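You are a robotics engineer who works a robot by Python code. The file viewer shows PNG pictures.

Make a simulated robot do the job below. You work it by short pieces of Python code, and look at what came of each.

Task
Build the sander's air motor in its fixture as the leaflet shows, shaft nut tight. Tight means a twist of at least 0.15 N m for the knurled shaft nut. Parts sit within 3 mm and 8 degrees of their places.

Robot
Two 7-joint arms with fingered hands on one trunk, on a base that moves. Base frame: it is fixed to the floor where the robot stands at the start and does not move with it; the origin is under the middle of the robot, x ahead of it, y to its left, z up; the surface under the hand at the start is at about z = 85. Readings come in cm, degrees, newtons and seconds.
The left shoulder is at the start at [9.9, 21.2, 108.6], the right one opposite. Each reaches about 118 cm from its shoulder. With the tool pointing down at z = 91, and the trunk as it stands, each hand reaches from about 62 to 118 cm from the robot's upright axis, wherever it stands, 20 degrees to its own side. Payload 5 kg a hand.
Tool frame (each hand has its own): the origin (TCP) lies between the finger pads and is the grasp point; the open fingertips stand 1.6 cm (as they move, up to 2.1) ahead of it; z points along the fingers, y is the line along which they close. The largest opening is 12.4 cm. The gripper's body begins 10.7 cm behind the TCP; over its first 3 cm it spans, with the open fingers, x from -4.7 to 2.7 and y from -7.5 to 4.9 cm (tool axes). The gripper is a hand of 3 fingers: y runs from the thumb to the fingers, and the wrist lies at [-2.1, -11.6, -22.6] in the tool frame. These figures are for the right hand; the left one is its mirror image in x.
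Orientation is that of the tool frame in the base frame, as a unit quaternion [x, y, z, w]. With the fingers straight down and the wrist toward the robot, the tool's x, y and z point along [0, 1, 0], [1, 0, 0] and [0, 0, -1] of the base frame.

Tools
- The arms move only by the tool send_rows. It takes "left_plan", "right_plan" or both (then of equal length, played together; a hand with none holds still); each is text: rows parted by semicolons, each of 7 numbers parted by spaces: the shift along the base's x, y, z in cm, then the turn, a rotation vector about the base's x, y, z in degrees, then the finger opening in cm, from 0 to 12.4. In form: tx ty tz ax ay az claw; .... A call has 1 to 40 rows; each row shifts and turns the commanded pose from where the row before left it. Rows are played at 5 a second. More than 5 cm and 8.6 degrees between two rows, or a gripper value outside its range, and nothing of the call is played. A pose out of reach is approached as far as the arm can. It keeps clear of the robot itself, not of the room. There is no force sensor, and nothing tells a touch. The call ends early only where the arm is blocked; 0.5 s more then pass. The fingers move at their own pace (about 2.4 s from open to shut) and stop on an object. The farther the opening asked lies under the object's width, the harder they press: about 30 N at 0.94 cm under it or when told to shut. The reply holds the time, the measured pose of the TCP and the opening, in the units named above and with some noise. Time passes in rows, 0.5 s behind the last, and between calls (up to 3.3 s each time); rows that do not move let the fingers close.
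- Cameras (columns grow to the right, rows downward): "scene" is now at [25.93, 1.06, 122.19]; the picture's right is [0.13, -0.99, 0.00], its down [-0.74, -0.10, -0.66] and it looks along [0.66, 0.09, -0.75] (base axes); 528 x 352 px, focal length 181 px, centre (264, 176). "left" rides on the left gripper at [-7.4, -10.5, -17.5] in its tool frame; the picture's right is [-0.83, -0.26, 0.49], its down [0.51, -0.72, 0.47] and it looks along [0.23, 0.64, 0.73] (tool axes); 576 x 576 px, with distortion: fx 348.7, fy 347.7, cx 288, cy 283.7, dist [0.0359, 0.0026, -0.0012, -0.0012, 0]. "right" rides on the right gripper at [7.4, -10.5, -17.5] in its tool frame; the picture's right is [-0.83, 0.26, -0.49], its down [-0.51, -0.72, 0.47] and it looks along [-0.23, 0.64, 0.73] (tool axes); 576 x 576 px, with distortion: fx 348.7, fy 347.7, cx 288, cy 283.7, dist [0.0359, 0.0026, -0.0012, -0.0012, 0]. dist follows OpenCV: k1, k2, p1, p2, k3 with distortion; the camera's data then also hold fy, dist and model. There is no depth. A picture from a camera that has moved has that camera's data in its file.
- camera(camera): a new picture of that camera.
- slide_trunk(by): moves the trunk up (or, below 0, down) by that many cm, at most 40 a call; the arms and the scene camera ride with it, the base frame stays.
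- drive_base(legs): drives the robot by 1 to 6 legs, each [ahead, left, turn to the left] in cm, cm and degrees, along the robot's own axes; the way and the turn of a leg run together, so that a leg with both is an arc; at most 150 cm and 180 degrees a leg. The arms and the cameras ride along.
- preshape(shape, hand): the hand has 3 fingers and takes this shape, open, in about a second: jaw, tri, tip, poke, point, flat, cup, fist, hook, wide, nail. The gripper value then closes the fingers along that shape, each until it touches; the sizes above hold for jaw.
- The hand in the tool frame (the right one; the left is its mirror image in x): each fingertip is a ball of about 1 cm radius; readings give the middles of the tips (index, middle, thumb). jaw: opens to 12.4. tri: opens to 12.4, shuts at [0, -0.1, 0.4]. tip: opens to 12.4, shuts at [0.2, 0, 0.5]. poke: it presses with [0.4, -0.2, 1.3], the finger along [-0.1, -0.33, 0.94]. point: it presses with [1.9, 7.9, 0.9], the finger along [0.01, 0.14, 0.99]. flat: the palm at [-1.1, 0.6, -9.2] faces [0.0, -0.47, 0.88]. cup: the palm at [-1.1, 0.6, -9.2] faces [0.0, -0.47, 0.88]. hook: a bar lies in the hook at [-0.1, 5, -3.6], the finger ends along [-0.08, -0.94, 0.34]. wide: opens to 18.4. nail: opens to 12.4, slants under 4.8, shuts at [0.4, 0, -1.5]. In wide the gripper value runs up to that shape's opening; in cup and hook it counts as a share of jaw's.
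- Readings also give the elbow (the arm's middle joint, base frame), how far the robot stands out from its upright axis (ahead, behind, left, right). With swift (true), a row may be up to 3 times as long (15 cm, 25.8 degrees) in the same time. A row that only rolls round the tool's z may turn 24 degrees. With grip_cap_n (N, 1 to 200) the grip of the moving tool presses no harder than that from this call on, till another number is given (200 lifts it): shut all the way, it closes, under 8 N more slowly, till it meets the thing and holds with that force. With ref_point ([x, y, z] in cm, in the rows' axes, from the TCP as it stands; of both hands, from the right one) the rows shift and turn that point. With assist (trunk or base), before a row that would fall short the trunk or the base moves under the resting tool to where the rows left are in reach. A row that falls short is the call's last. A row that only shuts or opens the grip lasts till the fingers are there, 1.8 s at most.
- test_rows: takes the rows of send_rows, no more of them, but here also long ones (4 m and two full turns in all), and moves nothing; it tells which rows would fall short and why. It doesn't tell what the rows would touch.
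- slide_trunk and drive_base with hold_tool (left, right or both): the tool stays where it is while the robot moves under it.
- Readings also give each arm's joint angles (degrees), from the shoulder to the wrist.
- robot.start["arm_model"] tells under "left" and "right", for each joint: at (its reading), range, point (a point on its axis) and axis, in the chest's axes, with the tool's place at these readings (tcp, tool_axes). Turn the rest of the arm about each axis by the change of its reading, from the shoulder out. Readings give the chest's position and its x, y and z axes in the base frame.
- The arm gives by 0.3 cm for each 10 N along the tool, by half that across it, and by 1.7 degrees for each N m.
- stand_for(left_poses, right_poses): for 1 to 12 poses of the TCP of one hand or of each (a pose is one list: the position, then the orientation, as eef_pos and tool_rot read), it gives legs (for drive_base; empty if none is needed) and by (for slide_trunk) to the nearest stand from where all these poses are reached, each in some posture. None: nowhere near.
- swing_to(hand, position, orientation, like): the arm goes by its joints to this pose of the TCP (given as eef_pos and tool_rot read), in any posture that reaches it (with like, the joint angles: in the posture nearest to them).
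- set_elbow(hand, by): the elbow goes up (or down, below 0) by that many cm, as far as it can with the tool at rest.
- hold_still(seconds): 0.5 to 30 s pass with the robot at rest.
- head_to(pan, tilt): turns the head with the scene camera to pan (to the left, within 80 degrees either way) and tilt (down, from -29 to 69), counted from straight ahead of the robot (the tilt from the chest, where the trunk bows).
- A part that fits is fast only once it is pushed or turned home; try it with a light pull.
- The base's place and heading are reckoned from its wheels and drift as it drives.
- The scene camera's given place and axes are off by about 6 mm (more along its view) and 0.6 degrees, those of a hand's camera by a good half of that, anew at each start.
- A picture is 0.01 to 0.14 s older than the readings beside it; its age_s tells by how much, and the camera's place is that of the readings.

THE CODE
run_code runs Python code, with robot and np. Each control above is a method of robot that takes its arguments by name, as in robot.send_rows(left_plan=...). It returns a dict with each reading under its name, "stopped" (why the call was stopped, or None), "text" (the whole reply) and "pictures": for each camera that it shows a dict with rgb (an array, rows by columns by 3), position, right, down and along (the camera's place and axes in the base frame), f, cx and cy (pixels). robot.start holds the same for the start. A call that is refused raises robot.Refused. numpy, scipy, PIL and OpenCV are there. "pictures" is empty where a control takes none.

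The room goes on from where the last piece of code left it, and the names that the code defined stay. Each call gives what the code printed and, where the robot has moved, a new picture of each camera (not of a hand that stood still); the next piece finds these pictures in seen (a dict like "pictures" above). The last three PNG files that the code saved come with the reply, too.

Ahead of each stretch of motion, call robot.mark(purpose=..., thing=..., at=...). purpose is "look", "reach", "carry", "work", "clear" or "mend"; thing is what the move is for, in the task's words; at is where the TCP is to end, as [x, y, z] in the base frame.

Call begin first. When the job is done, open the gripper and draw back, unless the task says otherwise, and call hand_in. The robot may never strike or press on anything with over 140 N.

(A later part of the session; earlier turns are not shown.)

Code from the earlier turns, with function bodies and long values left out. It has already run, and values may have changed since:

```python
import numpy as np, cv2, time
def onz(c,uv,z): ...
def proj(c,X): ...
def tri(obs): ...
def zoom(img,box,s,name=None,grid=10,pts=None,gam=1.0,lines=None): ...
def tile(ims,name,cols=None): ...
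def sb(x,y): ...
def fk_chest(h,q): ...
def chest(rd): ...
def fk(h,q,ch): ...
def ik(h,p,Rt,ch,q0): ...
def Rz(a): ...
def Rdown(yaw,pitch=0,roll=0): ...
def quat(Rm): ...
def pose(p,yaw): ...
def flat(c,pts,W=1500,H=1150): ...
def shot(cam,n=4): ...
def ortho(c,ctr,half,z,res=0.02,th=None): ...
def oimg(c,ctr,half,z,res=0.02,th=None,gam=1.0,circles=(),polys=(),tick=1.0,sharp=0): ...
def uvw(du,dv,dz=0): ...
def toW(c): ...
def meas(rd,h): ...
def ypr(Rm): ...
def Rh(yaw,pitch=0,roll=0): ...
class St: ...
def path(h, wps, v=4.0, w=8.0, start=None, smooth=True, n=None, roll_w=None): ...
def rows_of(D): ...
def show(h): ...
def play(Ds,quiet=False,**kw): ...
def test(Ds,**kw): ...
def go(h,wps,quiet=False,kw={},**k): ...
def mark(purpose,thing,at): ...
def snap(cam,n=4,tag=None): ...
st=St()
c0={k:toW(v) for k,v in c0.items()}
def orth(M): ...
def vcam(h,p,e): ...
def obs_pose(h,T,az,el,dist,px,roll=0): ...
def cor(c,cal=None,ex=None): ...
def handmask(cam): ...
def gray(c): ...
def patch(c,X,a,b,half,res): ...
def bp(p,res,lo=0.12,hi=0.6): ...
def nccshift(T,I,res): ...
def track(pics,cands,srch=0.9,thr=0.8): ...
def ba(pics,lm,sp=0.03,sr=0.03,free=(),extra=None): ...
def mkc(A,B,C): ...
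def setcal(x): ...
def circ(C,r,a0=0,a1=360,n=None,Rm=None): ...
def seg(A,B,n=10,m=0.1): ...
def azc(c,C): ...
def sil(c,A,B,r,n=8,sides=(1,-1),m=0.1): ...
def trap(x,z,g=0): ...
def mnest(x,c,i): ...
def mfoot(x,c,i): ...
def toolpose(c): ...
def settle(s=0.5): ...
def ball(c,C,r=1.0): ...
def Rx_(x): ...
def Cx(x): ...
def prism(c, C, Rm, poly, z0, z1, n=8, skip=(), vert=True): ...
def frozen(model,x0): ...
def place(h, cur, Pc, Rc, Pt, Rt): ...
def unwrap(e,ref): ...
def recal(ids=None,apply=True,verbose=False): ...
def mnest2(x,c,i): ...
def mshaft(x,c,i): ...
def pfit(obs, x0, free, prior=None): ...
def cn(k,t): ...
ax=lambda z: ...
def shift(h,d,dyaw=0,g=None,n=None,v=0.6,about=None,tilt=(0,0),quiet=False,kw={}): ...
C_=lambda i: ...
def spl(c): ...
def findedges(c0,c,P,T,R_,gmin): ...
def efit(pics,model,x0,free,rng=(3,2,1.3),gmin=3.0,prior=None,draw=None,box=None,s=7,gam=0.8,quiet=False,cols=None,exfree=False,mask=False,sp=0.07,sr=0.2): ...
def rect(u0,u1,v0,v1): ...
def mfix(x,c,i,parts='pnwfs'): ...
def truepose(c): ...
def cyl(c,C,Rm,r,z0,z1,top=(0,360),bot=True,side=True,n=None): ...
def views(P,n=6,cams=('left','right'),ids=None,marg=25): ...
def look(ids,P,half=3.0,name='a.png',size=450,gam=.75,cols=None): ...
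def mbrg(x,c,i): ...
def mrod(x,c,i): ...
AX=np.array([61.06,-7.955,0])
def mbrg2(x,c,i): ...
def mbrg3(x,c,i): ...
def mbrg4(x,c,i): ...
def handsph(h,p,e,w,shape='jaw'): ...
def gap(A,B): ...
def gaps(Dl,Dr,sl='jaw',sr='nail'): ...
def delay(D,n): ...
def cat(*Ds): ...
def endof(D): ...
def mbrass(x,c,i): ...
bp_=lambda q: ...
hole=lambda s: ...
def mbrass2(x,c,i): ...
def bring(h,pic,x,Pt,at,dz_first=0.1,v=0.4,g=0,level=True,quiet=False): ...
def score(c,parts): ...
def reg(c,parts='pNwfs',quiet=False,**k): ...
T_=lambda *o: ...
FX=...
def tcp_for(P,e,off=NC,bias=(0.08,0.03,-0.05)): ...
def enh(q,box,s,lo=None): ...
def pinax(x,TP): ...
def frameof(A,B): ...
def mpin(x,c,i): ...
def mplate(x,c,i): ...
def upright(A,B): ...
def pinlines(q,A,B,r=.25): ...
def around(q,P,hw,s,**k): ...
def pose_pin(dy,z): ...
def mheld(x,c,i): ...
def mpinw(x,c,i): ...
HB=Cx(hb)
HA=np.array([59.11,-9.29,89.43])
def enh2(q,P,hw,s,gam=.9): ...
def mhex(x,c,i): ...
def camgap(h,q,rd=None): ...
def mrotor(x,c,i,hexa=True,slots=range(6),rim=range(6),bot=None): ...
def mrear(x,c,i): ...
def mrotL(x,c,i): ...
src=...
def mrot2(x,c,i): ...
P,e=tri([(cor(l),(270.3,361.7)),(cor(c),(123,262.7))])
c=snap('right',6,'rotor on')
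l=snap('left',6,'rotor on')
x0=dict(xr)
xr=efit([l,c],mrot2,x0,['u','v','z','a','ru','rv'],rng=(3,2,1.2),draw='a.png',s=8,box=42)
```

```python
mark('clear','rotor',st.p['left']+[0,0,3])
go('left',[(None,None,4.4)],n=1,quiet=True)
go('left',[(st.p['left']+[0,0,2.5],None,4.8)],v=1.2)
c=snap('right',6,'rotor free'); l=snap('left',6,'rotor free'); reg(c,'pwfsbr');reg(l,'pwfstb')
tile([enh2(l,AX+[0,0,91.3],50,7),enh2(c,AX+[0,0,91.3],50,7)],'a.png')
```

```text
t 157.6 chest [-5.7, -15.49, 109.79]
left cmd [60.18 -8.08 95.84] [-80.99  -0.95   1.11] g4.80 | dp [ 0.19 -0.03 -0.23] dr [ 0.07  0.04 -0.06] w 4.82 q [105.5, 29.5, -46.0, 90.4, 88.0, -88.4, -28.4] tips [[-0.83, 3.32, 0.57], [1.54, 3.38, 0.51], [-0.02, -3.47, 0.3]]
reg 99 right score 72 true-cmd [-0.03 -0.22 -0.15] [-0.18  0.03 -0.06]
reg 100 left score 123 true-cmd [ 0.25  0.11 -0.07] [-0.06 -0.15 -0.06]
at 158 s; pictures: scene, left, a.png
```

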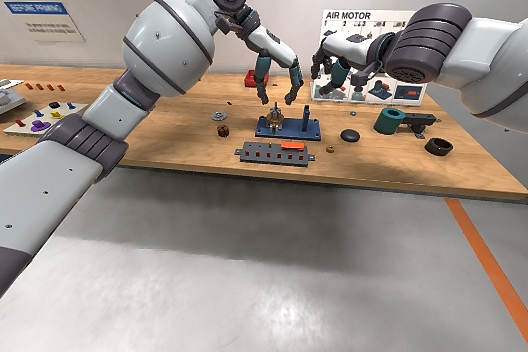

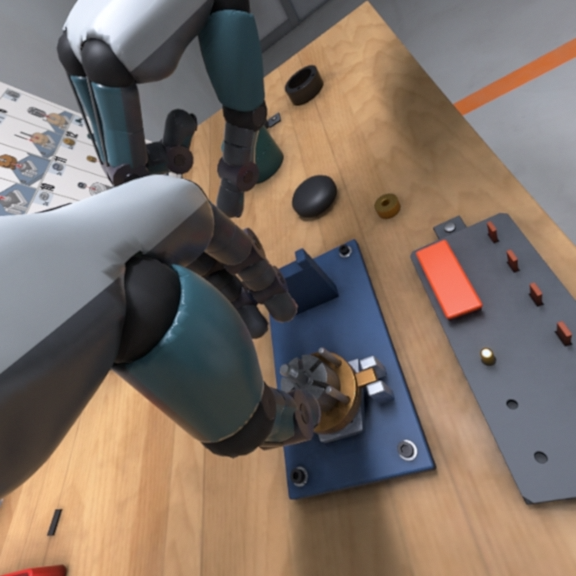

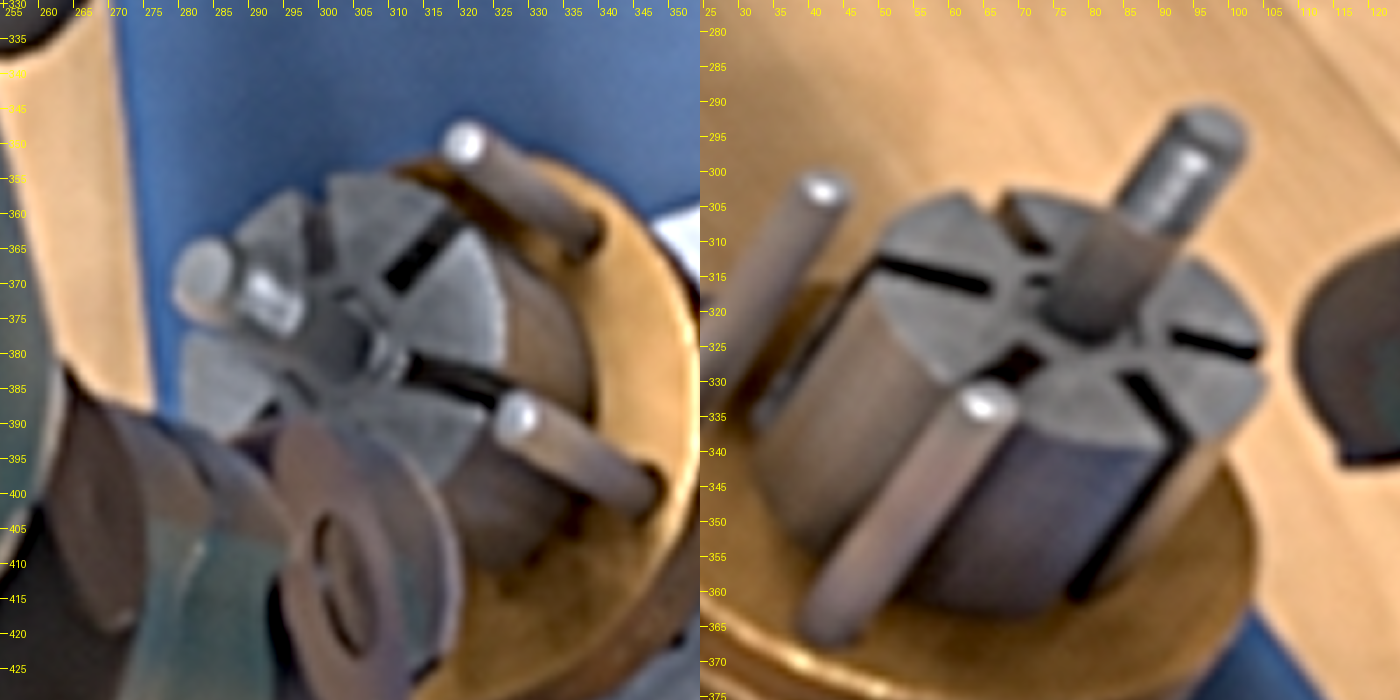

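```python
def mrot3(x,c,i):
    C=Cx(x);Rm=Rx_(x)
    if c['cam']=='left': return mrotor(x,c,i,hexa=False,slots=(2,3,4),rim=(2,3,4))
    return mrotor(x,c,i,hexa=False,slots=(1,2,4,5),rim=(1,2,3,4,5))
x0=dict(xr);x0.update(u=AX[0],v=AX[1],z=91.72,a=0,ru=0,rv=0)
XRS=efit([l,c],mrot3,x0,['u','v','z','a','w','r0'],rng=(2,1.2))
print('pins',tri([(cor(l),(320.8,350.2)),(cor(c),(65,333.5))]),tri([(cor(l),(328,388.8)),(cor(c),(42,302.5))]),HA,HB)
print('shaft top',tri([(cor(l),(283.3,369.2)),(cor(c),(97.5,294))]))
print(views((55.6,-55.5,87),8))
look([0,2,c0['right'],100],(55.6,-55.5,86.5),4.5,'a.png',420,gam=.5)
```

```text
u=61.083(0.01) v=-7.920(0.01) z=91.809(0.01) a=-0.024(0.24) w=0.341(0.01) r0=0.797(0.01) | n [(58, 60), (84, 86)] med 0.17 
pins (array([59.16, -9.28, 92.23]), [0.0, 0.0]) (array([59.16, -6.54, 92.28]), [0.02, 0.02]) [59.11 -9.29 89.43] [59.15 -6.57 89.43]
shaft top (array([61.13, -7.9 , 94.23]), [0.02, 0.02])
[(53.3, 2, 'r', [392, 459], -94, 45), (57.6, 0, 'r', [344, 542], -78, 53), (61.5, 98, 'l', [295, 71], -85, 22), (61.9, 96, 'l', [294, 77], -85, 22), (62.5, 100, 'l', [303, 85], -85, 24), (63.1, 94, 'l', [307, 98], -85, 25), (63.2, 39, 'l', [216, 102], -106, 20)]
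at 158 s; pictures: a.png
```

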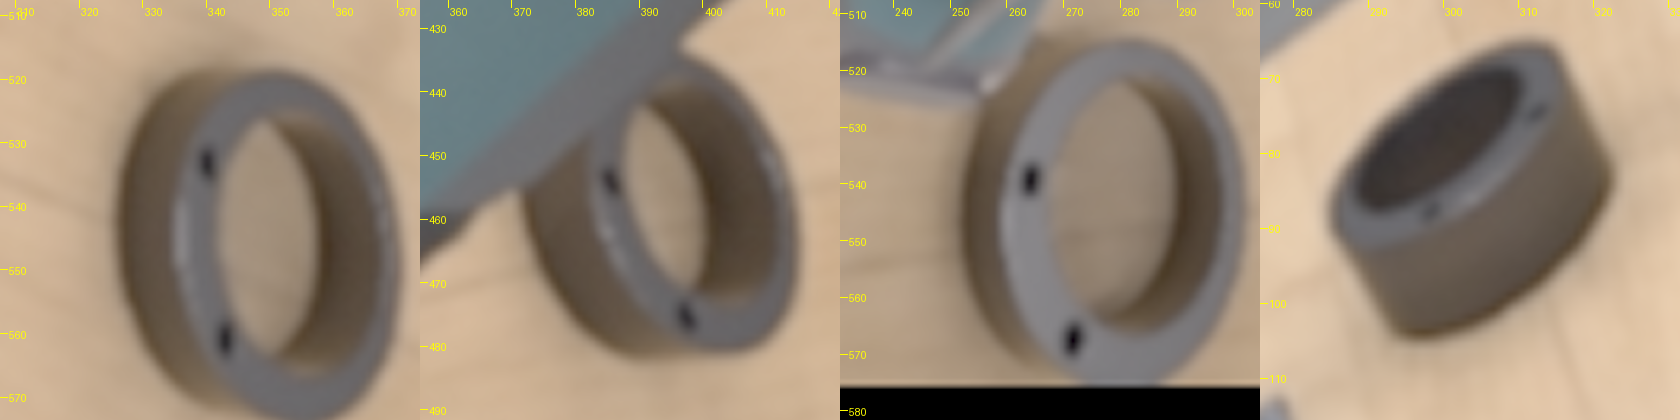

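```python
hA=tri([(C_(0),(340.2,533.3)),(C_(2),(385.5,454)),(C_(100),(298.5,87.8))]);hB=tri([(C_(0),(343,561)),(C_(2),(397.5,475.3)),(C_(100),(312.5,74.8))]);print(hA,hB)
def mcyl(x,c,i,top=(0,360),bot=(-70,70),bore=(0,360),holes=(1,-1)):
    C=Cx(x);Rm=Rx_(x);E=[];a=azc(c,C)-x['a']
    if top: E.append(circ(C,x['r'],a+top[0],a+top[1],None,Rm))
    if bot: E.append(circ(C+Rm@[0,0,-x['h']],x['r'],a+bot[0],a+bot[1],None,Rm))
    if bore: E.append(circ(C+Rm@[-x['e'],0,0],x['rb'],a+bore[0],a+bore[1],None,Rm))
    for s in holes: E.append(circ(C+Rm@Rz(s*35)@[2.367,0,0],x['rh'],n=12,Rm=Rm))
    return E
m=(hA[0]+hB[0])/2;d=hB[0]-hA[0];a=np.degrees(np.arctan2(d[1],d[0]))-90;Cc=m-Rz(a)@[1.939,0,0];print(Cc,a)
XC=efit([st.pics[0],st.pics[2],st.pics[100]],mcyl,dict(u=Cc[0],v=Cc[1],z=87.4,a=a,r=2.89,h=2.35,e=.2,rb=2.05,rh=.25),['u','v','z','a','r','h','e','rb'],rng=(2.5,1.3),draw='a.png',s=5,mask=False)
eR=np.array([75-((180.2-XC['a'])%360),0,0]); pr=np.array([XC['u'],XC['v'],92.5]); print(eR)
pL,eL=obs_pose('left',AX+[-1.0,0,91],-55,32,26,(480,320),0); print(pL,eL)
Dr=path('right',[((60,-38,99),(33,-14,-3),8),(pr+[0,0,2],eR,10)],v=3.5,w=6)
Dl=delay(path('left',[(st.p['left']+[2.5,2.5,1.5],(-74,-12,2),4.8),(pL,eL,4.8)],v=2.0,w=6),1)
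print(gaps(Dl,Dr,sr='jaw'),test({'left':Dl,'right':Dr}),[gap(handsph('left',pL,eL,4.8),handsph('right',(61,-8,z),75,5)) for z in (91,94,97)])
```

```text
(array([ 56.28, -54.31,  87.53]), [0.08, 0.13, 0.06]) (array([ 53.69, -55.24,  87.52]), [0.07, 0.11, 0.05])
[ 55.64 -56.6   87.53] -250.2362245313
u=55.607(0.00) v=-56.565(0.01) z=87.579(0.01) a=-250.363(0.39) r=2.841(0.01) h=2.255(0.01) e=0.250(0.01) rb=2.014(0.01) | n [(308, 334), (266, 334), (290, 334)] med 0.29 
[4.44 0.   0.  ]
[66.03  1.58 97.56] [-51.   -36.32   5.7 ]
[3.1, 4.3, 7.4, 11.1, 15.3, 19.6, 23.9, 28.4, 33.1, 37.8, 42.4, 46.6, 49.4, 50.2] every row is in reach
left fingertips at the last pose, as now bent (base frame): [[64.0, 21.8, 99.0], [65.1, 23.9, 99.2], [59.5, 25.4, 95.1]]
right fingertips at the last pose, as now bent (base frame): [[73.7, -32.9, 93.9], [71.7, -35.3, 100.2], [69.2, -35.2, 94.2]] [np.float64(1.8), np.float64(1.4), np.float64(1.3)]
at 158 s; pictures: scene, a.png
```

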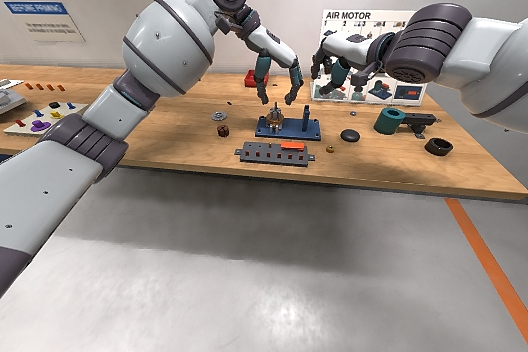

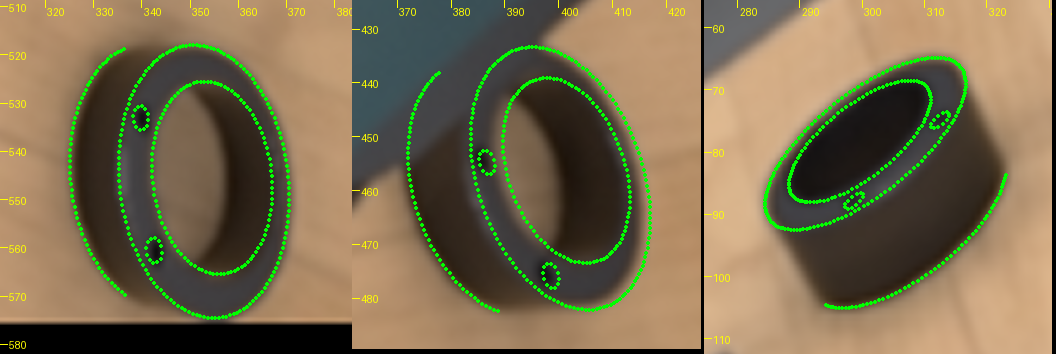

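```python
print(views((64.5,-52,91),8))
look([21,30,0],(63,-53,89),9,'a.png',560,gam=.5)
RP=[((61,-8,z),(35.6,0,0),5) for z in (91.3,94,97)]+[((61+1.25*np.cos(np.radians(f)),-8+1.25*np.sin(np.radians(f)),z),(y,-4,-10),1) for f,y in [(270,0),(90,0),(330,60),(150,60),(30,-60),(210,-60)] for z in (93.5,95.5)]
res=[]
for az in (-35,-45,-55,-65):
  for el in (28,34):
    for dist in (24,27,30):
      for px in [(480,320),(510,320),(510,280)]:
        for ro in (-20,0,20):
            pl,el_=obs_pose('left',AX+[0,0,92],az,el,dist,px,ro); Lh=handsph('left',pl,el_,2)
            res.append((min(gap(Lh,handsph('right',*r_)) for r_ in RP),(Lh[0][:,2]-Lh[1]).min().round(1),az,el,dist,px,ro,pl.round(1),el_.round()))
for dist in (24,27):
  for az in (-35,-45,-55,-65):
    for r_ in sorted([r_ for r_ in res if r_[4]==dist and r_[2]==az and r_[1]>89.5],key=lambda r_:-r_[0])[:2]: print(r_)
```

```text
[(27.9, 30, 'r', [527, 510], -2, 31), (28.2, 24, 'r', [513, 511], -2, 32), (28.6, 21, 'r', [519, 523], -3, 32), (29.2, 23, 'r', [497, 521], -3, 34), (56.9, 39, 'l', [167, 127], -98, 18), (58.2, 98, 'l', [231, 93], -75, 19), (58.5, 96, 'l', [232, 100], -75, 20), (59.1, 100, 'l', [242, 107], -75, 21)]
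(np.float64(1.4), np.float64(90.5), -35, 28, 24, (510, 280), -20, array([62.8,  5.9, 93. ]), array([ -6., -32., -12.]))
(np.float64(0.7), np.float64(91.4), -35, 28, 24, (480, 320), -20, array([63.3,  3.7, 94. ]), array([ -8., -35., -16.]))
(np.float64(0.6), np.float64(90.5), -45, 28, 24, (510, 280), -20, array([65.1,  5.4, 93. ]), array([-16., -32., -12.]))
(np.float64(-0.1), np.float64(91.4), -45, 28, 24, (480, 320), -20, array([65.3,  3.1, 94. ]), array([-18., -35., -16.]))
(np.float64(0.7), np.float64(90.5), -55, 28, 24, (510, 280), -20, array([67.4,  4.5, 93. ]), array([-26., -32., -12.]))
(np.float64(0.4), np.float64(91.4), -55, 28, 24, (480, 320), -20, array([67.2,  2.2, 94. ]), array([-28., -35., -16.]))
(np.float64(-0.0), np.float64(90.5), -65, 28, 24, (510, 280), -20, array([69.5,  3.2, 93. ]), array([-36., -32., -12.]))
(np.float64(-0.7), np.float64(91.4), -65, 28, 24, (480, 320), -20, array([68.8,  1. , 94. ]), array([-38., -35., -16.]))
(np.float64(2.1), np.float64(91.9), -35, 28, 27, (510, 280), -20, array([60.6,  7.4, 94.4]), array([ -6., -32., -12.]))
(np.float64(1.3), np.float64(92.8), -35, 28, 27, (480, 320), -20, array([61.2,  5.2, 95.4]), array([ -8., -35., -16.]))
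(np.float64(0.4), np.float64(91.9), -45, 28, 27, (510, 280), -20, array([63.3,  7.3, 94.4]), array([-16., -32., -12.]))
(np.float64(-0.6), np.float64(92.8), -45, 28, 27, (480, 320), -20, array([63.4,  5. , 95.4]), array([-18., -35., -16.]))
(np.float64(-0.5), np.float64(91.9), -55, 28, 27, (510, 280), -20, array([65.9,  6.7, 94.4]), array([-26., -32., -12.]))
(np.float64(-1.4), np.float64(92.8), -55, 28, 27, (480, 320), -20, array([65.7,  4.4, 95.4]), array([-28., -35., -16.]))
(np.float64(-0.6), np.float64(91.9), -65, 28, 27, (510, 280), -20, array([68.3,  5.6, 94.4]), array([-36., -32., -12.]))
(np.float64(-1.2), np.float64(93.0), -65, 34, 27, (510, 280), -20, array([68.5,  5.3, 95.4]), array([-38., -27.,  -8.]))
at 158 s; pictures: a.png
```

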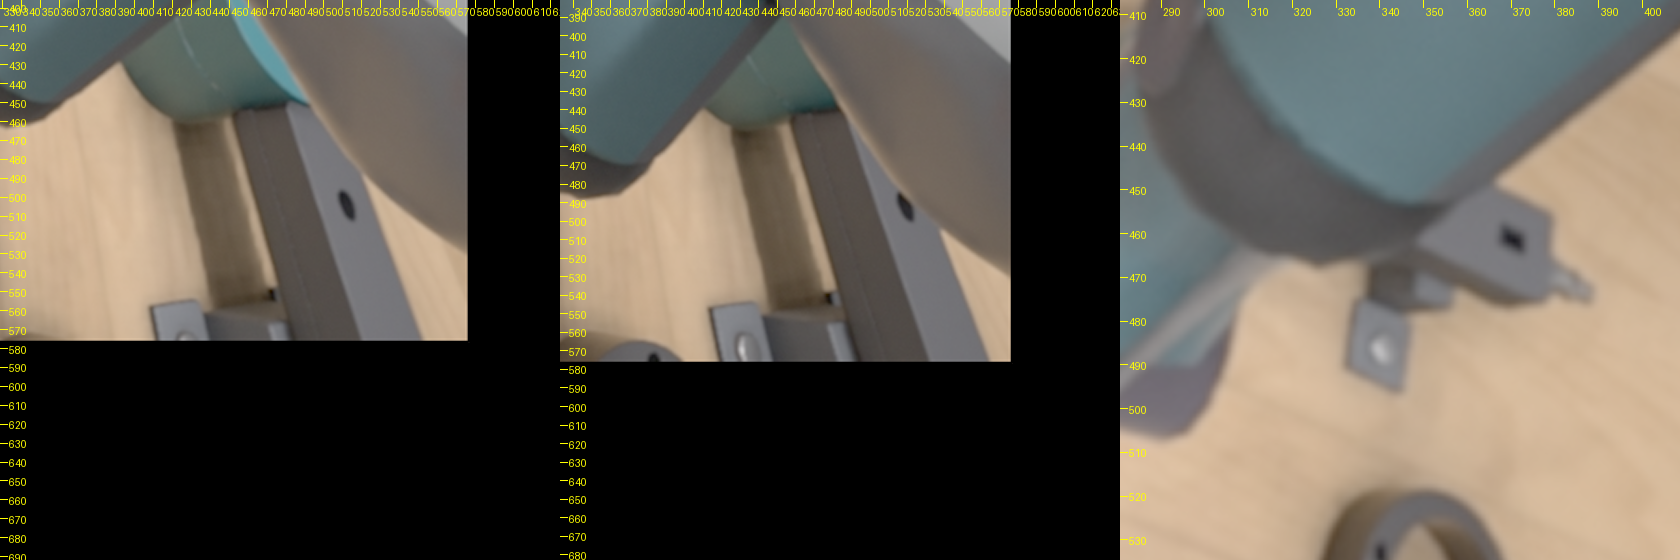

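```python
RP=[((61,-8,z),(35.6,0,0),5) for z in (91.3,94,97)]+[((61+1.25*np.cos(np.radians(f)),-8+1.25*np.sin(np.radians(f)),z),(y,-4,-10),1) for f,y in [(270,0),(90,0),(330,60),(150,60)] for z in (93.5,95.5)]+[((45.3,-7.5,z),(0,-4,-10),1) for z in (88,93)]
res=[]
for az in (-50,-60,-70):
  for el in (27,32):
    for dist in (23,26):
      for px in [(470,300),(500,320),(500,280)]:
        for ro in (-25,-12,0):
            pl,el_=obs_pose('left',AX+[0,0,91.8],az,el,dist,px,ro); Lh=handsph('left',pl,el_,3)
            res.append((float(min(gap(Lh,handsph('right',*r_)) for r_ in RP)),float((Lh[0][:,2]-Lh[1]).min().round(1)),az,el,dist,px,ro,pl.round(1),el_.round()))
for az in (-50,-60,-70):
    for r_ in sorted([r_ for r_ in res if r_[2]==az and r_[1]>89.3],key=lambda r_:-r_[0])[:3]: print(r_)
pL,eL=obs_pose('left',AX+[0,0,91.8],-60,30,25,(500,300),-15); Lh=handsph('left',pL,eL,3); print(pL,eL,[float(gap(Lh,handsph('right',*r_))) for r_ in RP],(Lh[0][:,2]-Lh[1]).min())
eR=np.array([-35.,0,0]); pr=np.array([XC['u'],XC['v'],94.5])
Dr=path('right',[((60,-38,99),(8,-14,-3),8),(pr,eR,12)],v=3.5,w=7)
Dl=delay(path('left',[(st.p['left']+[2.5,3.5,1.2],(-70,-10,0),4.5),(pL,eL,3)],v=2.0,w=6),1)
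print(gaps(Dl,Dr,sr='jaw'),test({'left':Dl,'right':Dr}))
```

```text
(2.7, 90.1, -50, 27, 26, (470, 300), -25, array([64.2,  4.5, 92.8]), array([-19., -31., -21.]))
(2.7, 92.1, -50, 27, 26, (470, 300), -12, array([65.2,  3.8, 94.9]), array([-32., -36.,  -8.]))
(2.7, 94.0, -50, 27, 26, (470, 300), 0, array([65.7,  2.9, 96.9]), array([-45., -38.,   5.]))
(3.9, 90.1, -60, 27, 26, (470, 300), -25, array([66.3,  3.8, 92.8]), array([-29., -31., -21.]))
(3.9, 91.2, -60, 27, 26, (500, 320), -25, array([67.3,  4.3, 94.1]), array([-26., -35., -20.]))
(3.9, 93.4, -60, 27, 26, (500, 320), -12, array([67.9,  3.2, 96.4]), array([-40., -40.,  -7.]))
(6.0, 89.8, -70, 27, 26, (500, 280), -25, array([69.1,  4.2, 92.5]), array([-37., -30., -17.]))
(5.7, 92.0, -70, 27, 26, (500, 280), -12, array([70. ,  3.2, 94.9]), array([-49., -35.,  -5.]))
(5.6, 91.2, -70, 27, 26, (500, 320), -25, array([69.4,  3. , 94.1]), array([-36., -35., -20.]))
[68.32  3.23 94.98] [-37.37 -34.04  -7.79] [4.9, 5.0, 5.4, 4.7, 5.7, 2.5, 3.7, 6.9, 7.2, 7.3, 7.5, 12.1, 11.0] 92.15273531919956
[3.1, 4.4, 7.7, 11.9, 16.7, 21.6, 26.6, 31.3, 34.5, 37.0, 39.7, 42.3, 44.5, 46.0, 46.9] every row is in reach
left fingertips at the last pose, as now bent (base frame): [[66.0, 24.6, 96.4], [66.9, 26.8, 96.1], [60.7, 27.1, 92.6]]
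right fingertips at the last pose, as now bent (base frame): [[74.0, -34.6, 93.9], [70.9, -35.2, 100.2], [69.1, -33.4, 94.2]]
at 158 s; pictures: scene
```

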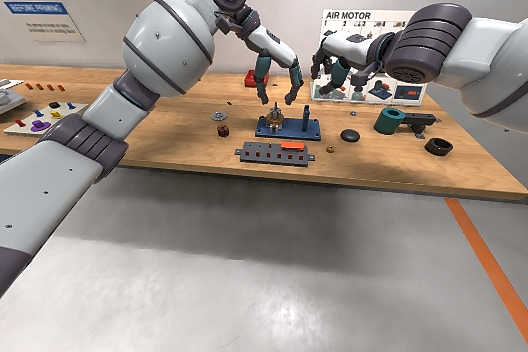

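```python
pL,eL=obs_pose('left',AX+[0,0,91.8],-62,29,25,(490,300),-15); OBSL=(pL,eL)
Dl=delay(path('left',[(st.p['left']+[2.5,3.5,1.2],(-70,-10,0),4.5),(pL,eL,3)],v=2.0,w=6),1)
mark('reach','cylinder',pr-[0,0,7.5])
play({'left':Dl,'right':Dr})
r=robot.preshape(shape='tri',hand='right'); st.rd=r; st.g['right']=12.4
go('right',[(pr-[0,0,3],eR,7.4)],n=5); settle()
c=snap('right',6,'cyl hover'); l=snap('left',8,'obs cyl'); reg(l,'pwfsbir')
tile([enh2(c,(XC['u'],XC['v'],87),60,6),enh2(l,AX+[0,0,91.3],60,6)],'a.png')
```

```text
t 161.0 chest [-5.75, -15.44, 110.12]
left cmd [68.42  2.71 94.65] [-39.71 -34.41  -8.87] g3.00 | dp [ 0.11 -0.1  -0.03] dr [ 0.31  0.09 -0.09] w 3.12 q [82.9, 40.7, -28.1, 98.5, 78.0, -51.1, -10.0] tips [[-0.79, 2.47, 0.49], [1.56, 2.44, 0.46], [-0.01, -2.43, 0.34]]
right cmd [ 55.61 -56.57  94.5 ] [-35.   0.   0.] g12.00 | dp [ 0.14 -0.02 -0.04] dr [-0.07 -0.14 -0.11] w 10.9 q [133.6, 71.1, -88.7, 111.9, 59.5, -87.2, 74.7] tips [[-0.03, 6.36, 0.56], [-1.2, -0.39, -5.63], [-0.06, -6.57, 0.38]]
t 163.5 chest [-5.75, -15.45, 110.13]
right cmd [ 55.61 -56.57  91.5 ] [-35.   0.   0.] g7.40 | dp [-0.07  0.03 -0.01] dr [-0.11 -0.03  0.05] w 7.74 q [130.8, 71.4, -89.2, 112.5, 57.4, -85.2, 76.2] tips [[1.2, 4.68, 0.53], [-1.2, 4.71, 0.53], [0.01, -4.82, 0.46]]
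reg 102 left score 86 true-cmd [ 0.09 -0.09 -0.03] [-0.23  0.45  0.1 ]
at 164 s; pictures: scene, right, left, a.png
```

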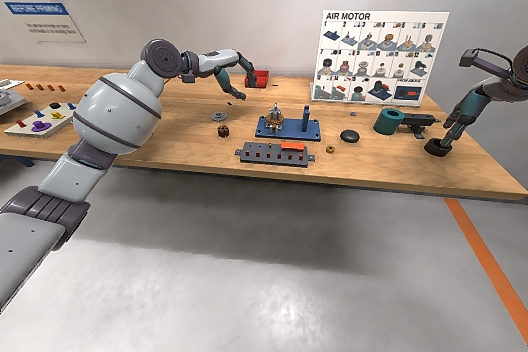

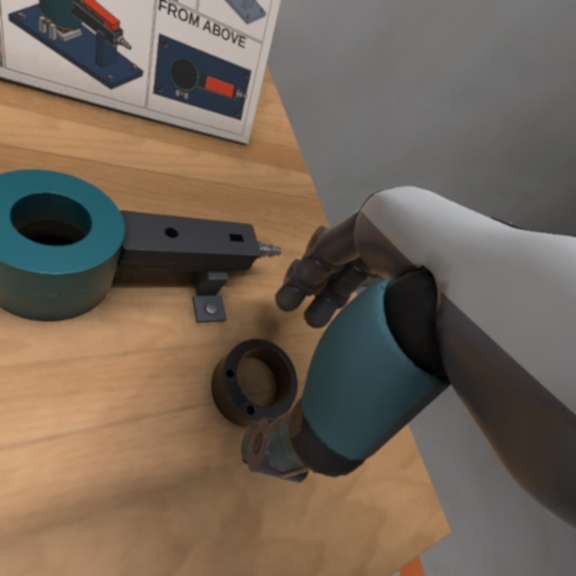

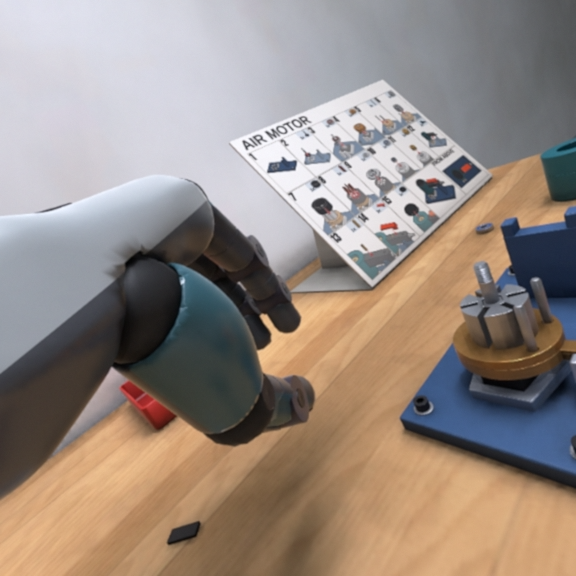

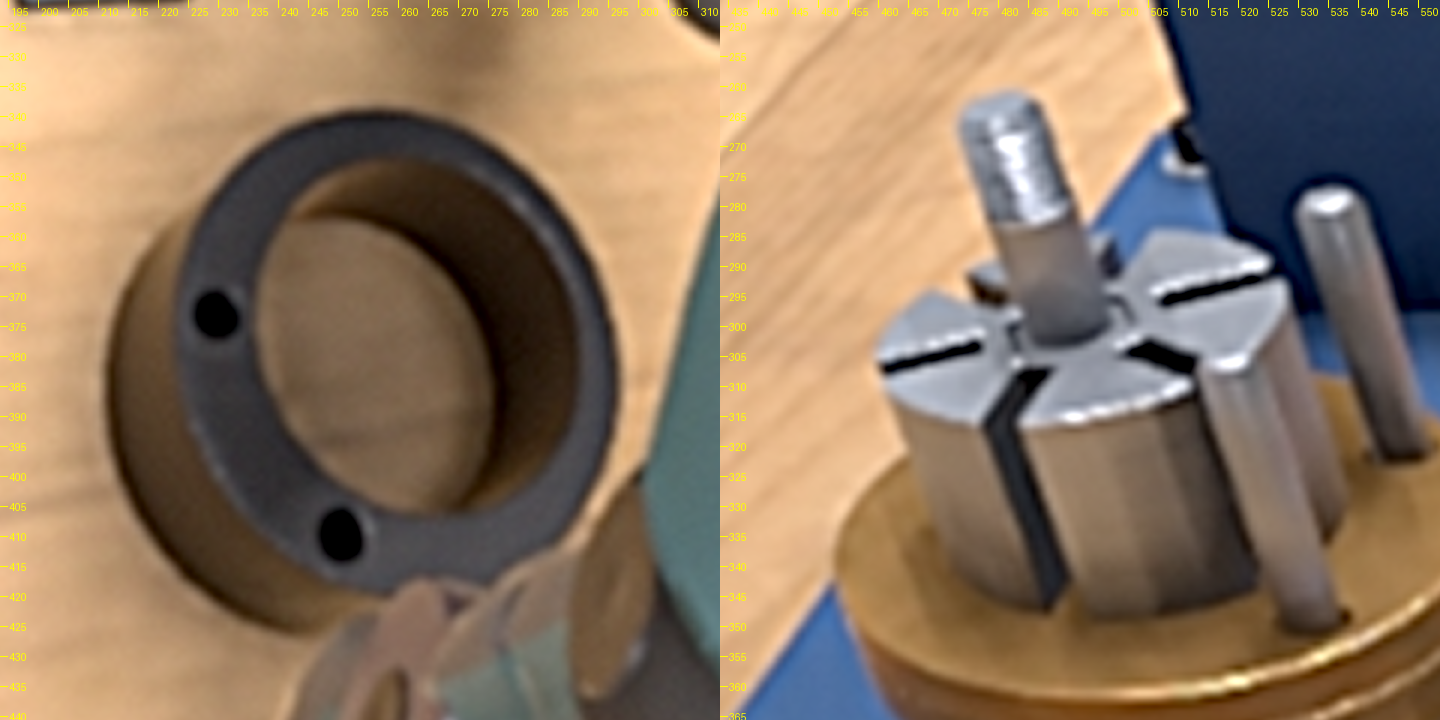

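```python
HOUS_PIC=c
x0=dict(XC);x0.update(z=87.43,h=2.37,r=2.89,rb=2.07)
P=(onz(cor(c),(229.5,373),87.43)+onz(cor(c),(250.3,409.5),87.43))/2-Rz(XC['a'])@[1.939,0,0];x0.update(u=P[0],v=P[1])
XC=efit([c],lambda x,c,i:mcyl(x,c,i,bot=(-80,10),top=(60,370)),x0,['u','v','a','r','h','e','rb','rh'],rng=(2,1.2),draw='a.png',s=6)
tp,tR=truepose(c); bias=(tp-st.p['right']+[.03,-.03,0])/1; print(bias)
pr=np.array([XC['u'],XC['v'],87.0])-Rh(*eR)@[0,.05,0]-bias*[1,1,0]
go('right',[(pr+[0,0,2.5],eR,7.0),(pr,eR,6.8)],v=1.2)
go('right',[(None,None,0)],n=1,kw=dict(grip_cap_n=18)); settle(); show('right')
mark('carry','cylinder',AX+[0,0,91.4])
go('right',[(pr+[0,0,4.5],None,0)],v=1.4)
c=snap('right',6,'cyl lifted')
enh2(c,truepose(c)[0],60,6).save('b.png')
```

```text
u=55.740(0.00) v=-56.921(0.00) a=-250.606(0.23) r=2.879(0.00) h=2.271(0.02) e=0.265(0.01) rb=2.110(0.00) rh=0.258(0.01) | n [(285, 300)] med 0.11 
[-0.07 -0.13  0.09]
t 165.7 chest [-5.87, -15.34, 109.84]
right cmd [ 55.77 -56.76  87.  ] [-35.   0.   0.] g6.80 | dp [ 0.08 -0.05 -0.08] dr [-0.11 -0.03  0.05] w 6.9 q [129.3, 71.6, -92.6, 112.6, 54.7, -81.5, 78.6] tips [[1.13, 4.34, 0.51], [-1.2, 4.46, 0.47], [-0.01, -4.46, 0.43]]
t 167.2 chest [-5.86, -15.34, 109.84]
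right cmd [ 55.77 -56.76  87.  ] [-35.   0.   0.] g0.00 | dp [ 0.1  -0.06 -0.07] dr [-0.07 -0.14 -0.11] w 4.88 q [129.3, 71.6, -92.6, 112.6, 54.6, -81.5, 78.6] tips [[1.19, 3.41, 0.53], [-1.18, 3.53, 0.56], [0.03, -3.62, 0.43]]
right cmd [ 55.77 -56.76  87.  ] [-35.   0.   0.] g0.00 | dp [ 0.09 -0.07 -0.07] dr [-0.22 -0.07 -0.11] w 4.88 q [129.3, 71.7, -92.6, 112.6, 54.6, -81.5, 78.7] tips [[1.35, 3.35, 0.54], [-1.15, 3.34, 0.5], [0.03, -3.62, 0.43]]
t 169.2 chest [-5.7, -15.37, 109.37]
right cmd [ 55.77 -56.76  91.5 ] [-35.   0.   0.] g0.00 | dp [-0.02  0.1   0.01] dr [-0.07 -0.14 -0.11] w 4.85 q [134.8, 71.4, -92.8, 112.3, 58.4, -84.7, 76.4] tips [[1.35, 3.35, 0.54], [-1.15, 3.34, 0.5], [0.03, -3.62, 0.43]]
at 169 s; pictures: scene, right, a.png, b.png
```

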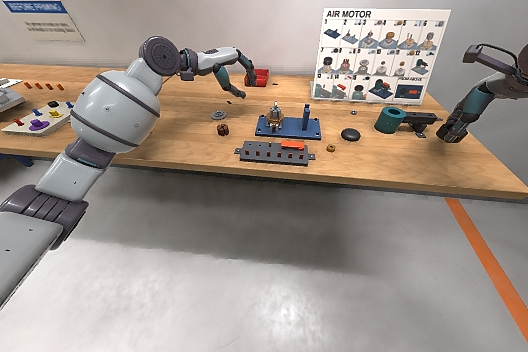

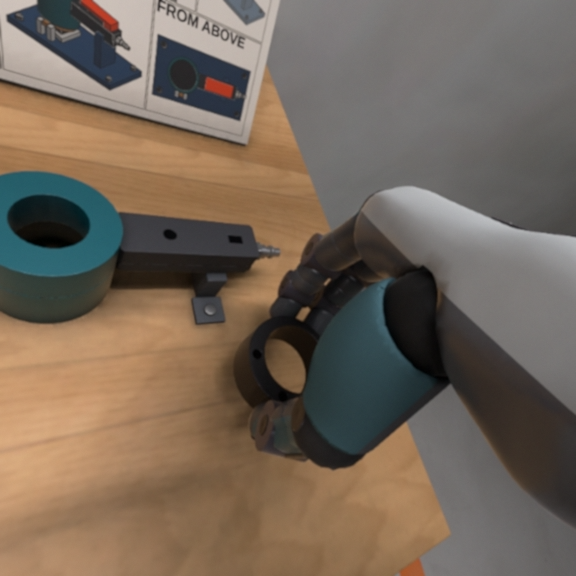

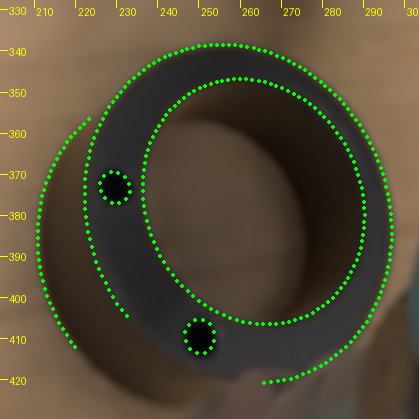

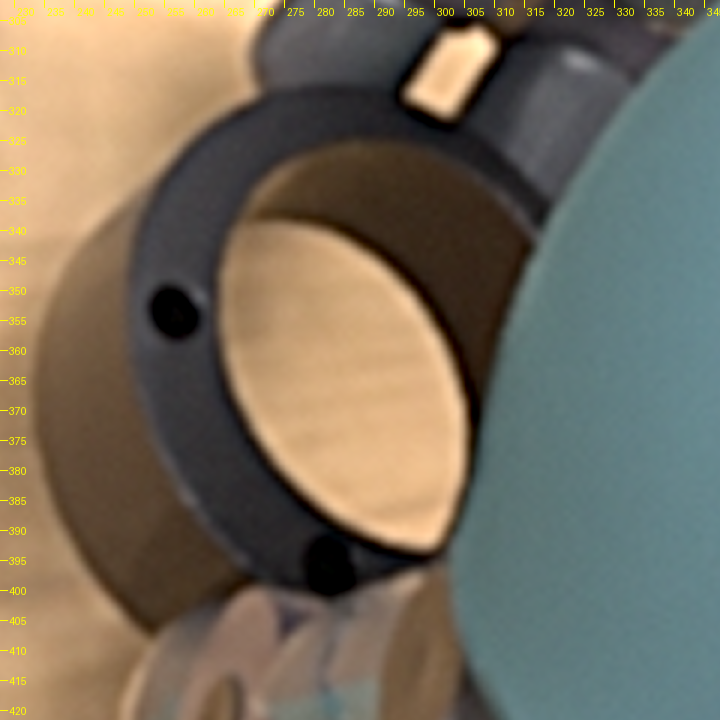

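```python
zt=87.43+4.5
P=(onz(cor(c),(256.6,353.5),zt)+onz(cor(c),(282.5,396),zt))/2-Rz(XC['a'])@[1.939,0,0]
x0=dict(XC);x0.update(u=P[0],v=P[1],z=zt,ru=0,rv=0,h=2.33)
def mcylR(x,c,i):
    C=Cx(x);Rm=Rx_(x);a=azc(c,C)-x['a']
    return mcyl(x,c,i,top=(170,350),bot=(-80,0),bore=(140,400))+[circ(C+Rm@[-x['e'],0,-x['h']],x['rb'],a+110,a+230,None,Rm)]
xc=efit([c],mcylR,x0,['u','v','z','a','ru','rv','h'],rng=(2,1.2),prior=dict(z=.1),draw='a.png',s=6)
tp,tR=truepose(c); print(tR.T@(Cx(xc)-tp))
a_h=(np.degrees(np.arctan2(*(HA-HB)[1::-1]))-90)%360; print(a_h)
pc,e=place('right',(st.p['right']+[.07,-.05,0],tR),st.p['right']+[.07,-.05,0]+(Cx(xc)-tp),Rx_(xc),AX+[0,0,95.2],Rz(179.6)); print(pc,e)
Dr=path('right',[((55.7,-50,96.5),(-27,0,0),0),((59,-20,98),(22,e[1],e[2]),0),(pc+[0,-.6,2.6],e,0),(pc+[0,0,1.5],e,0),(pc,e,0)],v=3.2,w=7)
print(gaps(path('left',[(None,None,None)]),Dr,sr='jaw'))
D2=path('right',[((55.7,-50,96.5),(-27,0,0),0),((59,-20,98),(22,e[1],e[2]),0),(pc+[0,0,2.5],e,0)],v=3.2,w=7)
play({'right':cat(D2,path('right',[(pc,e,0)],start=endof(D2),v=.9))}); settle()
c=snap('right',6,'cyl over'); l=snap('left',6,'cyl over'); reg(c,'pwfstb');reg(l,'pwfsbi')
tile([enh2(c,AX+[0,0,93],65,6),enh2(l,AX+[0,0,92.8],65,6)],'b.png')
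```

```text
u=55.659(0.01) v=-56.809(0.02) z=91.897(0.03) a=-250.228(0.22) ru=-0.146(0.22) rv=0.025(0.15) h=2.293(0.02) | n [(214, 247)] med 0.12 
[-0.02  0.07 -0.39]
179.22434674421132
[60.92 -7.93 94.81] [34.83  0.06  0.13]
[46.0, 45.4, 44.3, 43.0, 41.5, 39.7, 38.0, 36.4, 34.9, 32.2, 29.1, 26.1, 23.0, 20.0, 17.1, 14.2, 11.3, 8.5, 6.7, 6.4]
t 174.3 chest [-5.81, -15.44, 109.88]
right cmd [60.92 -7.93 94.81] [34.83  0.06  0.13] g0.00 | dp [-0.1  -0.11  0.03] dr [ 0.11  0.3  -0.1 ] w 4.85 q [131.3, 31.9, -86.4, 99.9, 74.3, -64.9, 37.5] tips [[1.35, 3.35, 0.54], [-1.3, 3.39, 0.49], [0.03, -3.62, 0.43]]
reg 104 right score 114 true-cmd [ 0.   -0.15 -0.13] [-0.16  0.24 -0.06]
reg 105 left score 61 true-cmd [ 0.16 -0.08 -0.08] [-0.34  0.17  0.22]
at 175 s; pictures: scene, right, a.png, b.png
```

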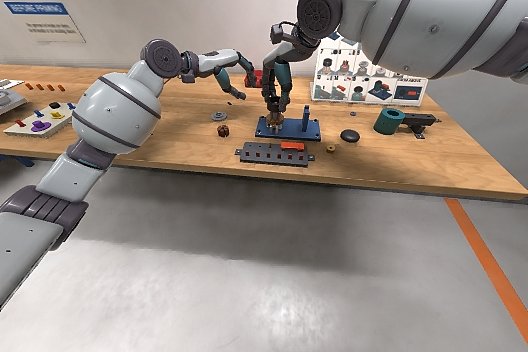

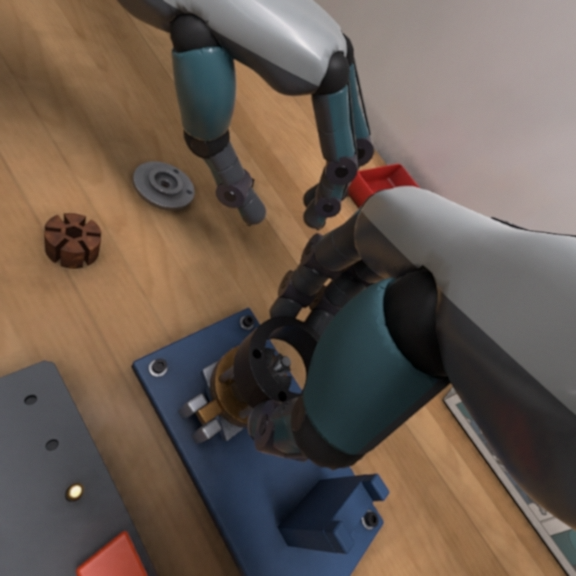

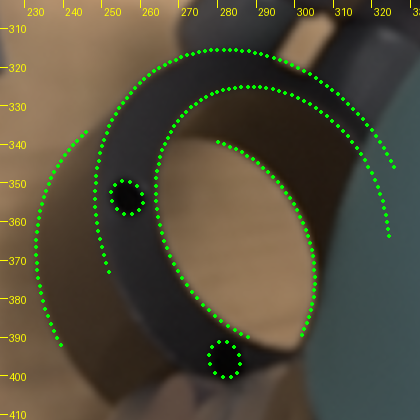

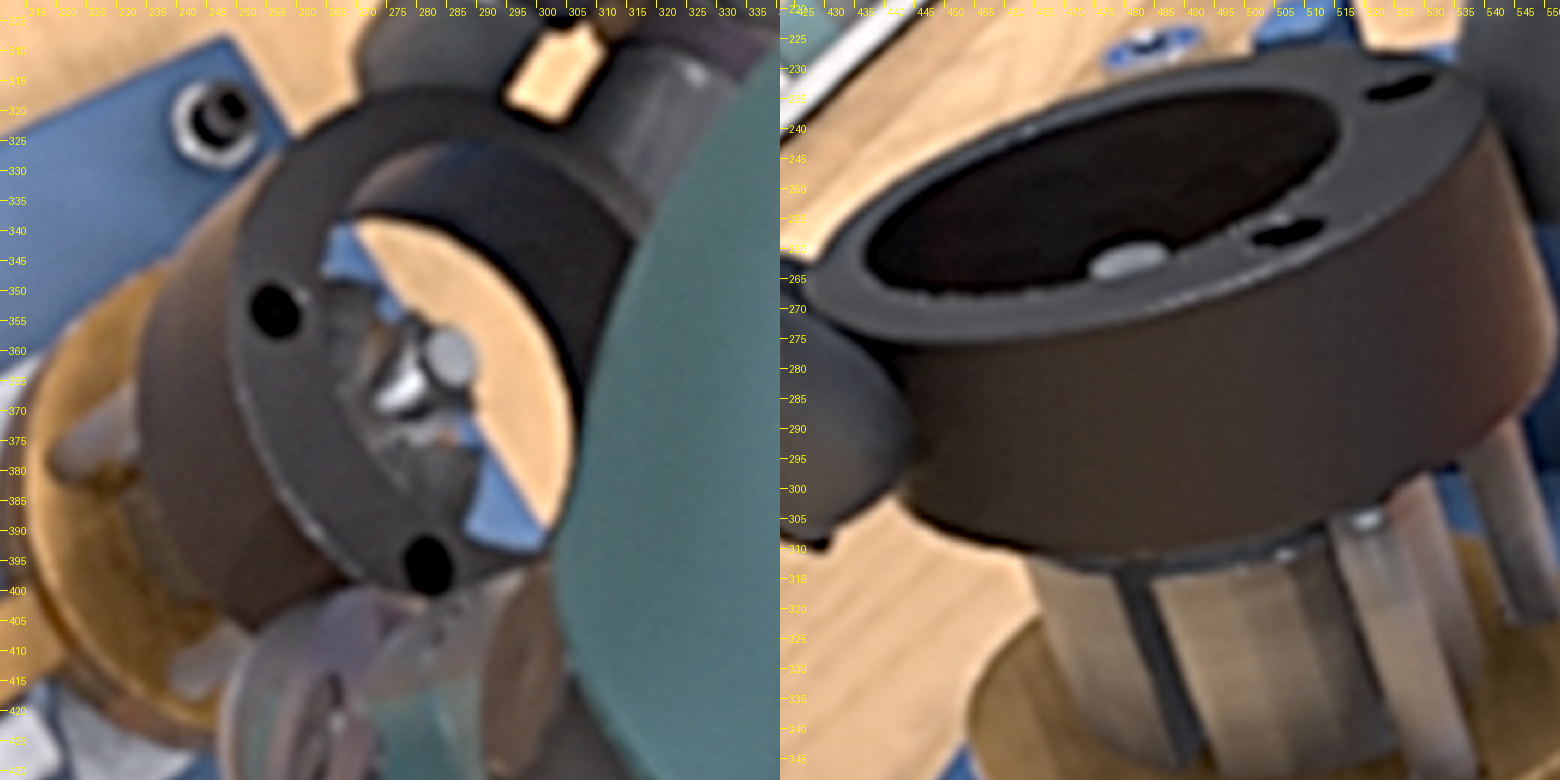

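```python
ids=[88,89,90,99,100,102,104,105]
def masm(x,c,i):
    E=mfix(FX,c,i,'pwfs'+('t' if ids[i] in (88,100,104) else ''));B=np.array([x['bu'],x['bv'],0]);az=azc(c,B)
    E+=[circ(B+[0,0,88.23],2.885,az-75,az+75,24)]
    top=1.4 if ids[i]>=104 else 2.8
    for k in 'AB': H=np.array([x[k+'u'],x[k+'v'],89.43]);E+=sil(c,H,H+[0,0,top],.25,10)
    if ids[i]<104: S_=np.array([x['su_'],x['sv_'],0]);E+=sil(c,S_+[0,0,92.0],S_+[0,0,94.1],.39,8)
    return E
xa=efit([st.pics[i] for i in ids],masm,dict(bu=61.06,bv=-7.93,Au=59.13,Av=-9.29,Bu=59.15,Bv=-6.56,su_=61.07,sv_=-7.94),['bu','bv','Au','Av','Bu','Bv','su_','sv_'],exfree=True,mask=True,rng=(1.6,1.1),sp=.1)
HA=np.array([xa['Au'],xa['Av'],89.43]);HB=np.array([xa['Bu'],xa['Bv'],89.43]);AX=np.array([xa['su_'],xa['sv_'],0])
def mcyl2(x,c,i):
    if c['cam']=='right': return mcylR(x,c,i)
    return mcyl(x,c,i,top=(-50,260),bot=(-55,80),bore=(0,360))+sil(c,Cx(x)+[0,0,-2.2],Cx(x),x['r'],8,sides=(1,))
P=(tri([(cor(c),(256.6,353.5)),(cor(l),(507,257.5))])[0]+tri([(cor(c),(282.3,396)),(cor(l),(525.7,233))])[0])/2+[1.939,0,0]
x0=dict(xc);x0.update(u=P[0],v=P[1],z=P[2],a=179.6)
xc=efit([c,l],mcyl2,x0,['u','v','z','a','ru','rv','h','r'],rng=(2,1.2),draw='a.png',s=8)
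def holes(x,dz): return [Cx(x)+Rx_(x)@(Rz(s*35)@[2.367,0,0]+[0,0,dz]) for s in (1,-1)]
print([h-H for h,H in zip(holes(xc,-xc['h']),(HA,HB))])
```

```text
bu=61.059(0.01) bv=-7.894(0.01) Au=59.113(0.01) Av=-9.291(0.01) Bu=59.149(0.01) Bv=-6.543(0.01) su_=61.062(0.01) sv_=-7.953(0.01) | n [(151, 326), (187, 258), (141, 258), (148, 258), (198, 326), (139, 258), (171, 310), (105, 242)] med 0.2 ex [[-0.02  0.14  0.01 -0.2   0.07 -0.04]
 [-0.15  0.07 -0.07  0.08 -0.01 -0.05]
 [-0.17 -0.05  0.1  -0.21 -0.01 -0.11]
 [-0.18 -0.06  0.1  -0.19 -0.03 -0.1 ]
 [-0.13  0.08  0.04 -0.06 -0.11 -0.03]
 [-0.14  0.   -0.03  0.02 -0.01 -0.18]
 [ 0.02  0.04 -0.06 -0.03 -0.1  -0.08]
 [-0.11  0.01  0.05  0.06  0.07 -0.12]]
u=60.986(0.00) v=-8.074(0.00) z=95.090(0.00) a=179.321(0.19) ru=-0.272(0.07) rv=0.158(0.07) h=2.323(0.01) r=2.882(0.00) | n [(183, 247), (308, 327)] med 0.21 
[array([-0.09, -0.13,  3.35]), array([-0.09, -0.16,  3.34])]
at 175 s; pictures: a.png
```

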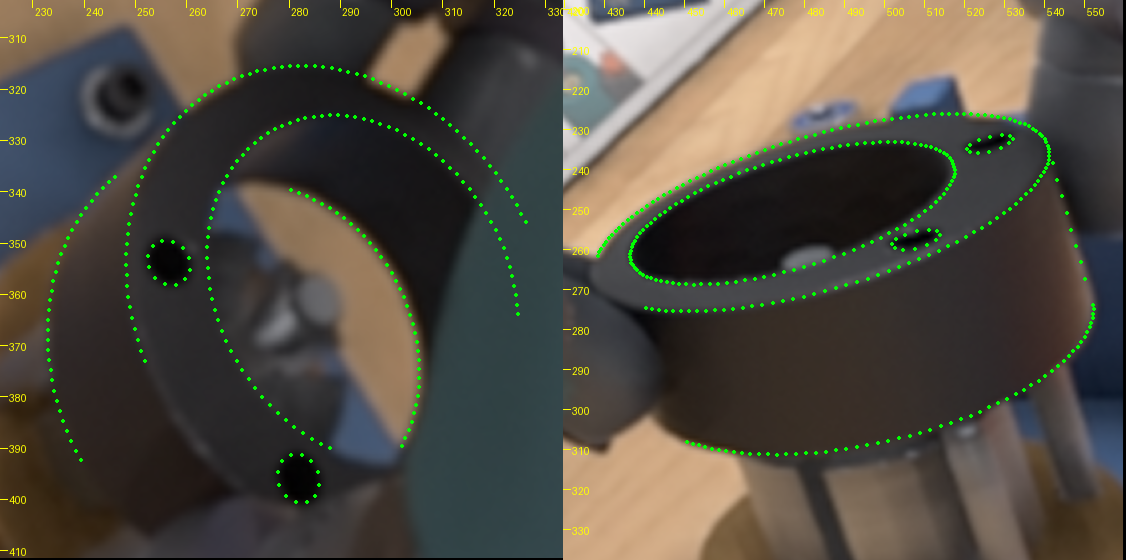

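```python
shift('right',(0.085,0.145,-0.3),0,tilt=(0.2,-0.1),about=Cx(xc)-[0,0,2.3],n=2); settle()
c=snap('right',6,'cyl pins'); l=snap('left',6,'cyl pins')
def mloc(x,c,i,top=1.4,parts='pwfs'):
    E=mfix(FX,c,i,parts+('t' if c['cam']=='right' else ''));B=np.array([xa['bu'],xa['bv'],0]);az=azc(c,B)
    E+=[circ(B+[0,0,88.23],2.885,az-75,az+75,24)]
    if top:
        for H in (HA,HB): E+=sil(c,H,H+[0,0,top],.25,10)
    return E
def reg2(q,prev,model=mloc,**k):
    q['ex']=prev['ex'].copy(); efit([q],model,{},[],exfree=True,mask=True,rng=(2.5,1.6,1.1),sp=.1,quiet=True)
    a,b=truepose(q); print('reg',q['id'],q['cam'],'true-cmd',a-q['cp'],ypr(b)-ypr(Rh(*q['ce'])))
reg2(c,st.pics[104]);reg2(l,st.pics[105])
x0=dict(xc);x0.update(u=61.07,v=-7.93,z=94.8)
xc=efit([c,l],mcyl2,x0,['u','v','z','a','ru','rv'],rng=(2,1.2),draw='a.png',s=6)
print([h-H for h,H in zip(holes(xc,-xc['h']),(HA,HB))])
```

```text
t 175.5 chest [-5.78, -15.43, 109.88]
right cmd [61.   -7.79 94.51] [34.83 -0.13  0.24] g0.00 | dp [-0.02  0.17 -0.07] dr [-0.18  0.47 -0.1 ] w 4.85 q [131.0, 31.6, -86.5, 99.6, 74.0, -64.8, 37.6] tips [[1.35, 3.35, 0.54], [-1.3, 3.39, 0.49], [0.03, -3.62, 0.43]]
reg 106 right true-cmd [-0.06 -0.04 -0.1 ] [-0.2  -0.09 -0.42]
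reg 107 left true-cmd [ 0.17 -0.1  -0.09] [-0.31  0.19  0.19]
u=60.995(0.00) v=-7.818(0.00) z=94.839(0.00) a=179.176(0.18) ru=-0.136(0.06) rv=-0.312(0.06) | n [(190, 247), (316, 327)] med 0.18 
[array([-0.06,  0.14,  3.08]), array([-0.06,  0.1 ,  3.07])]
at 176 s; pictures: scene, a.png
```

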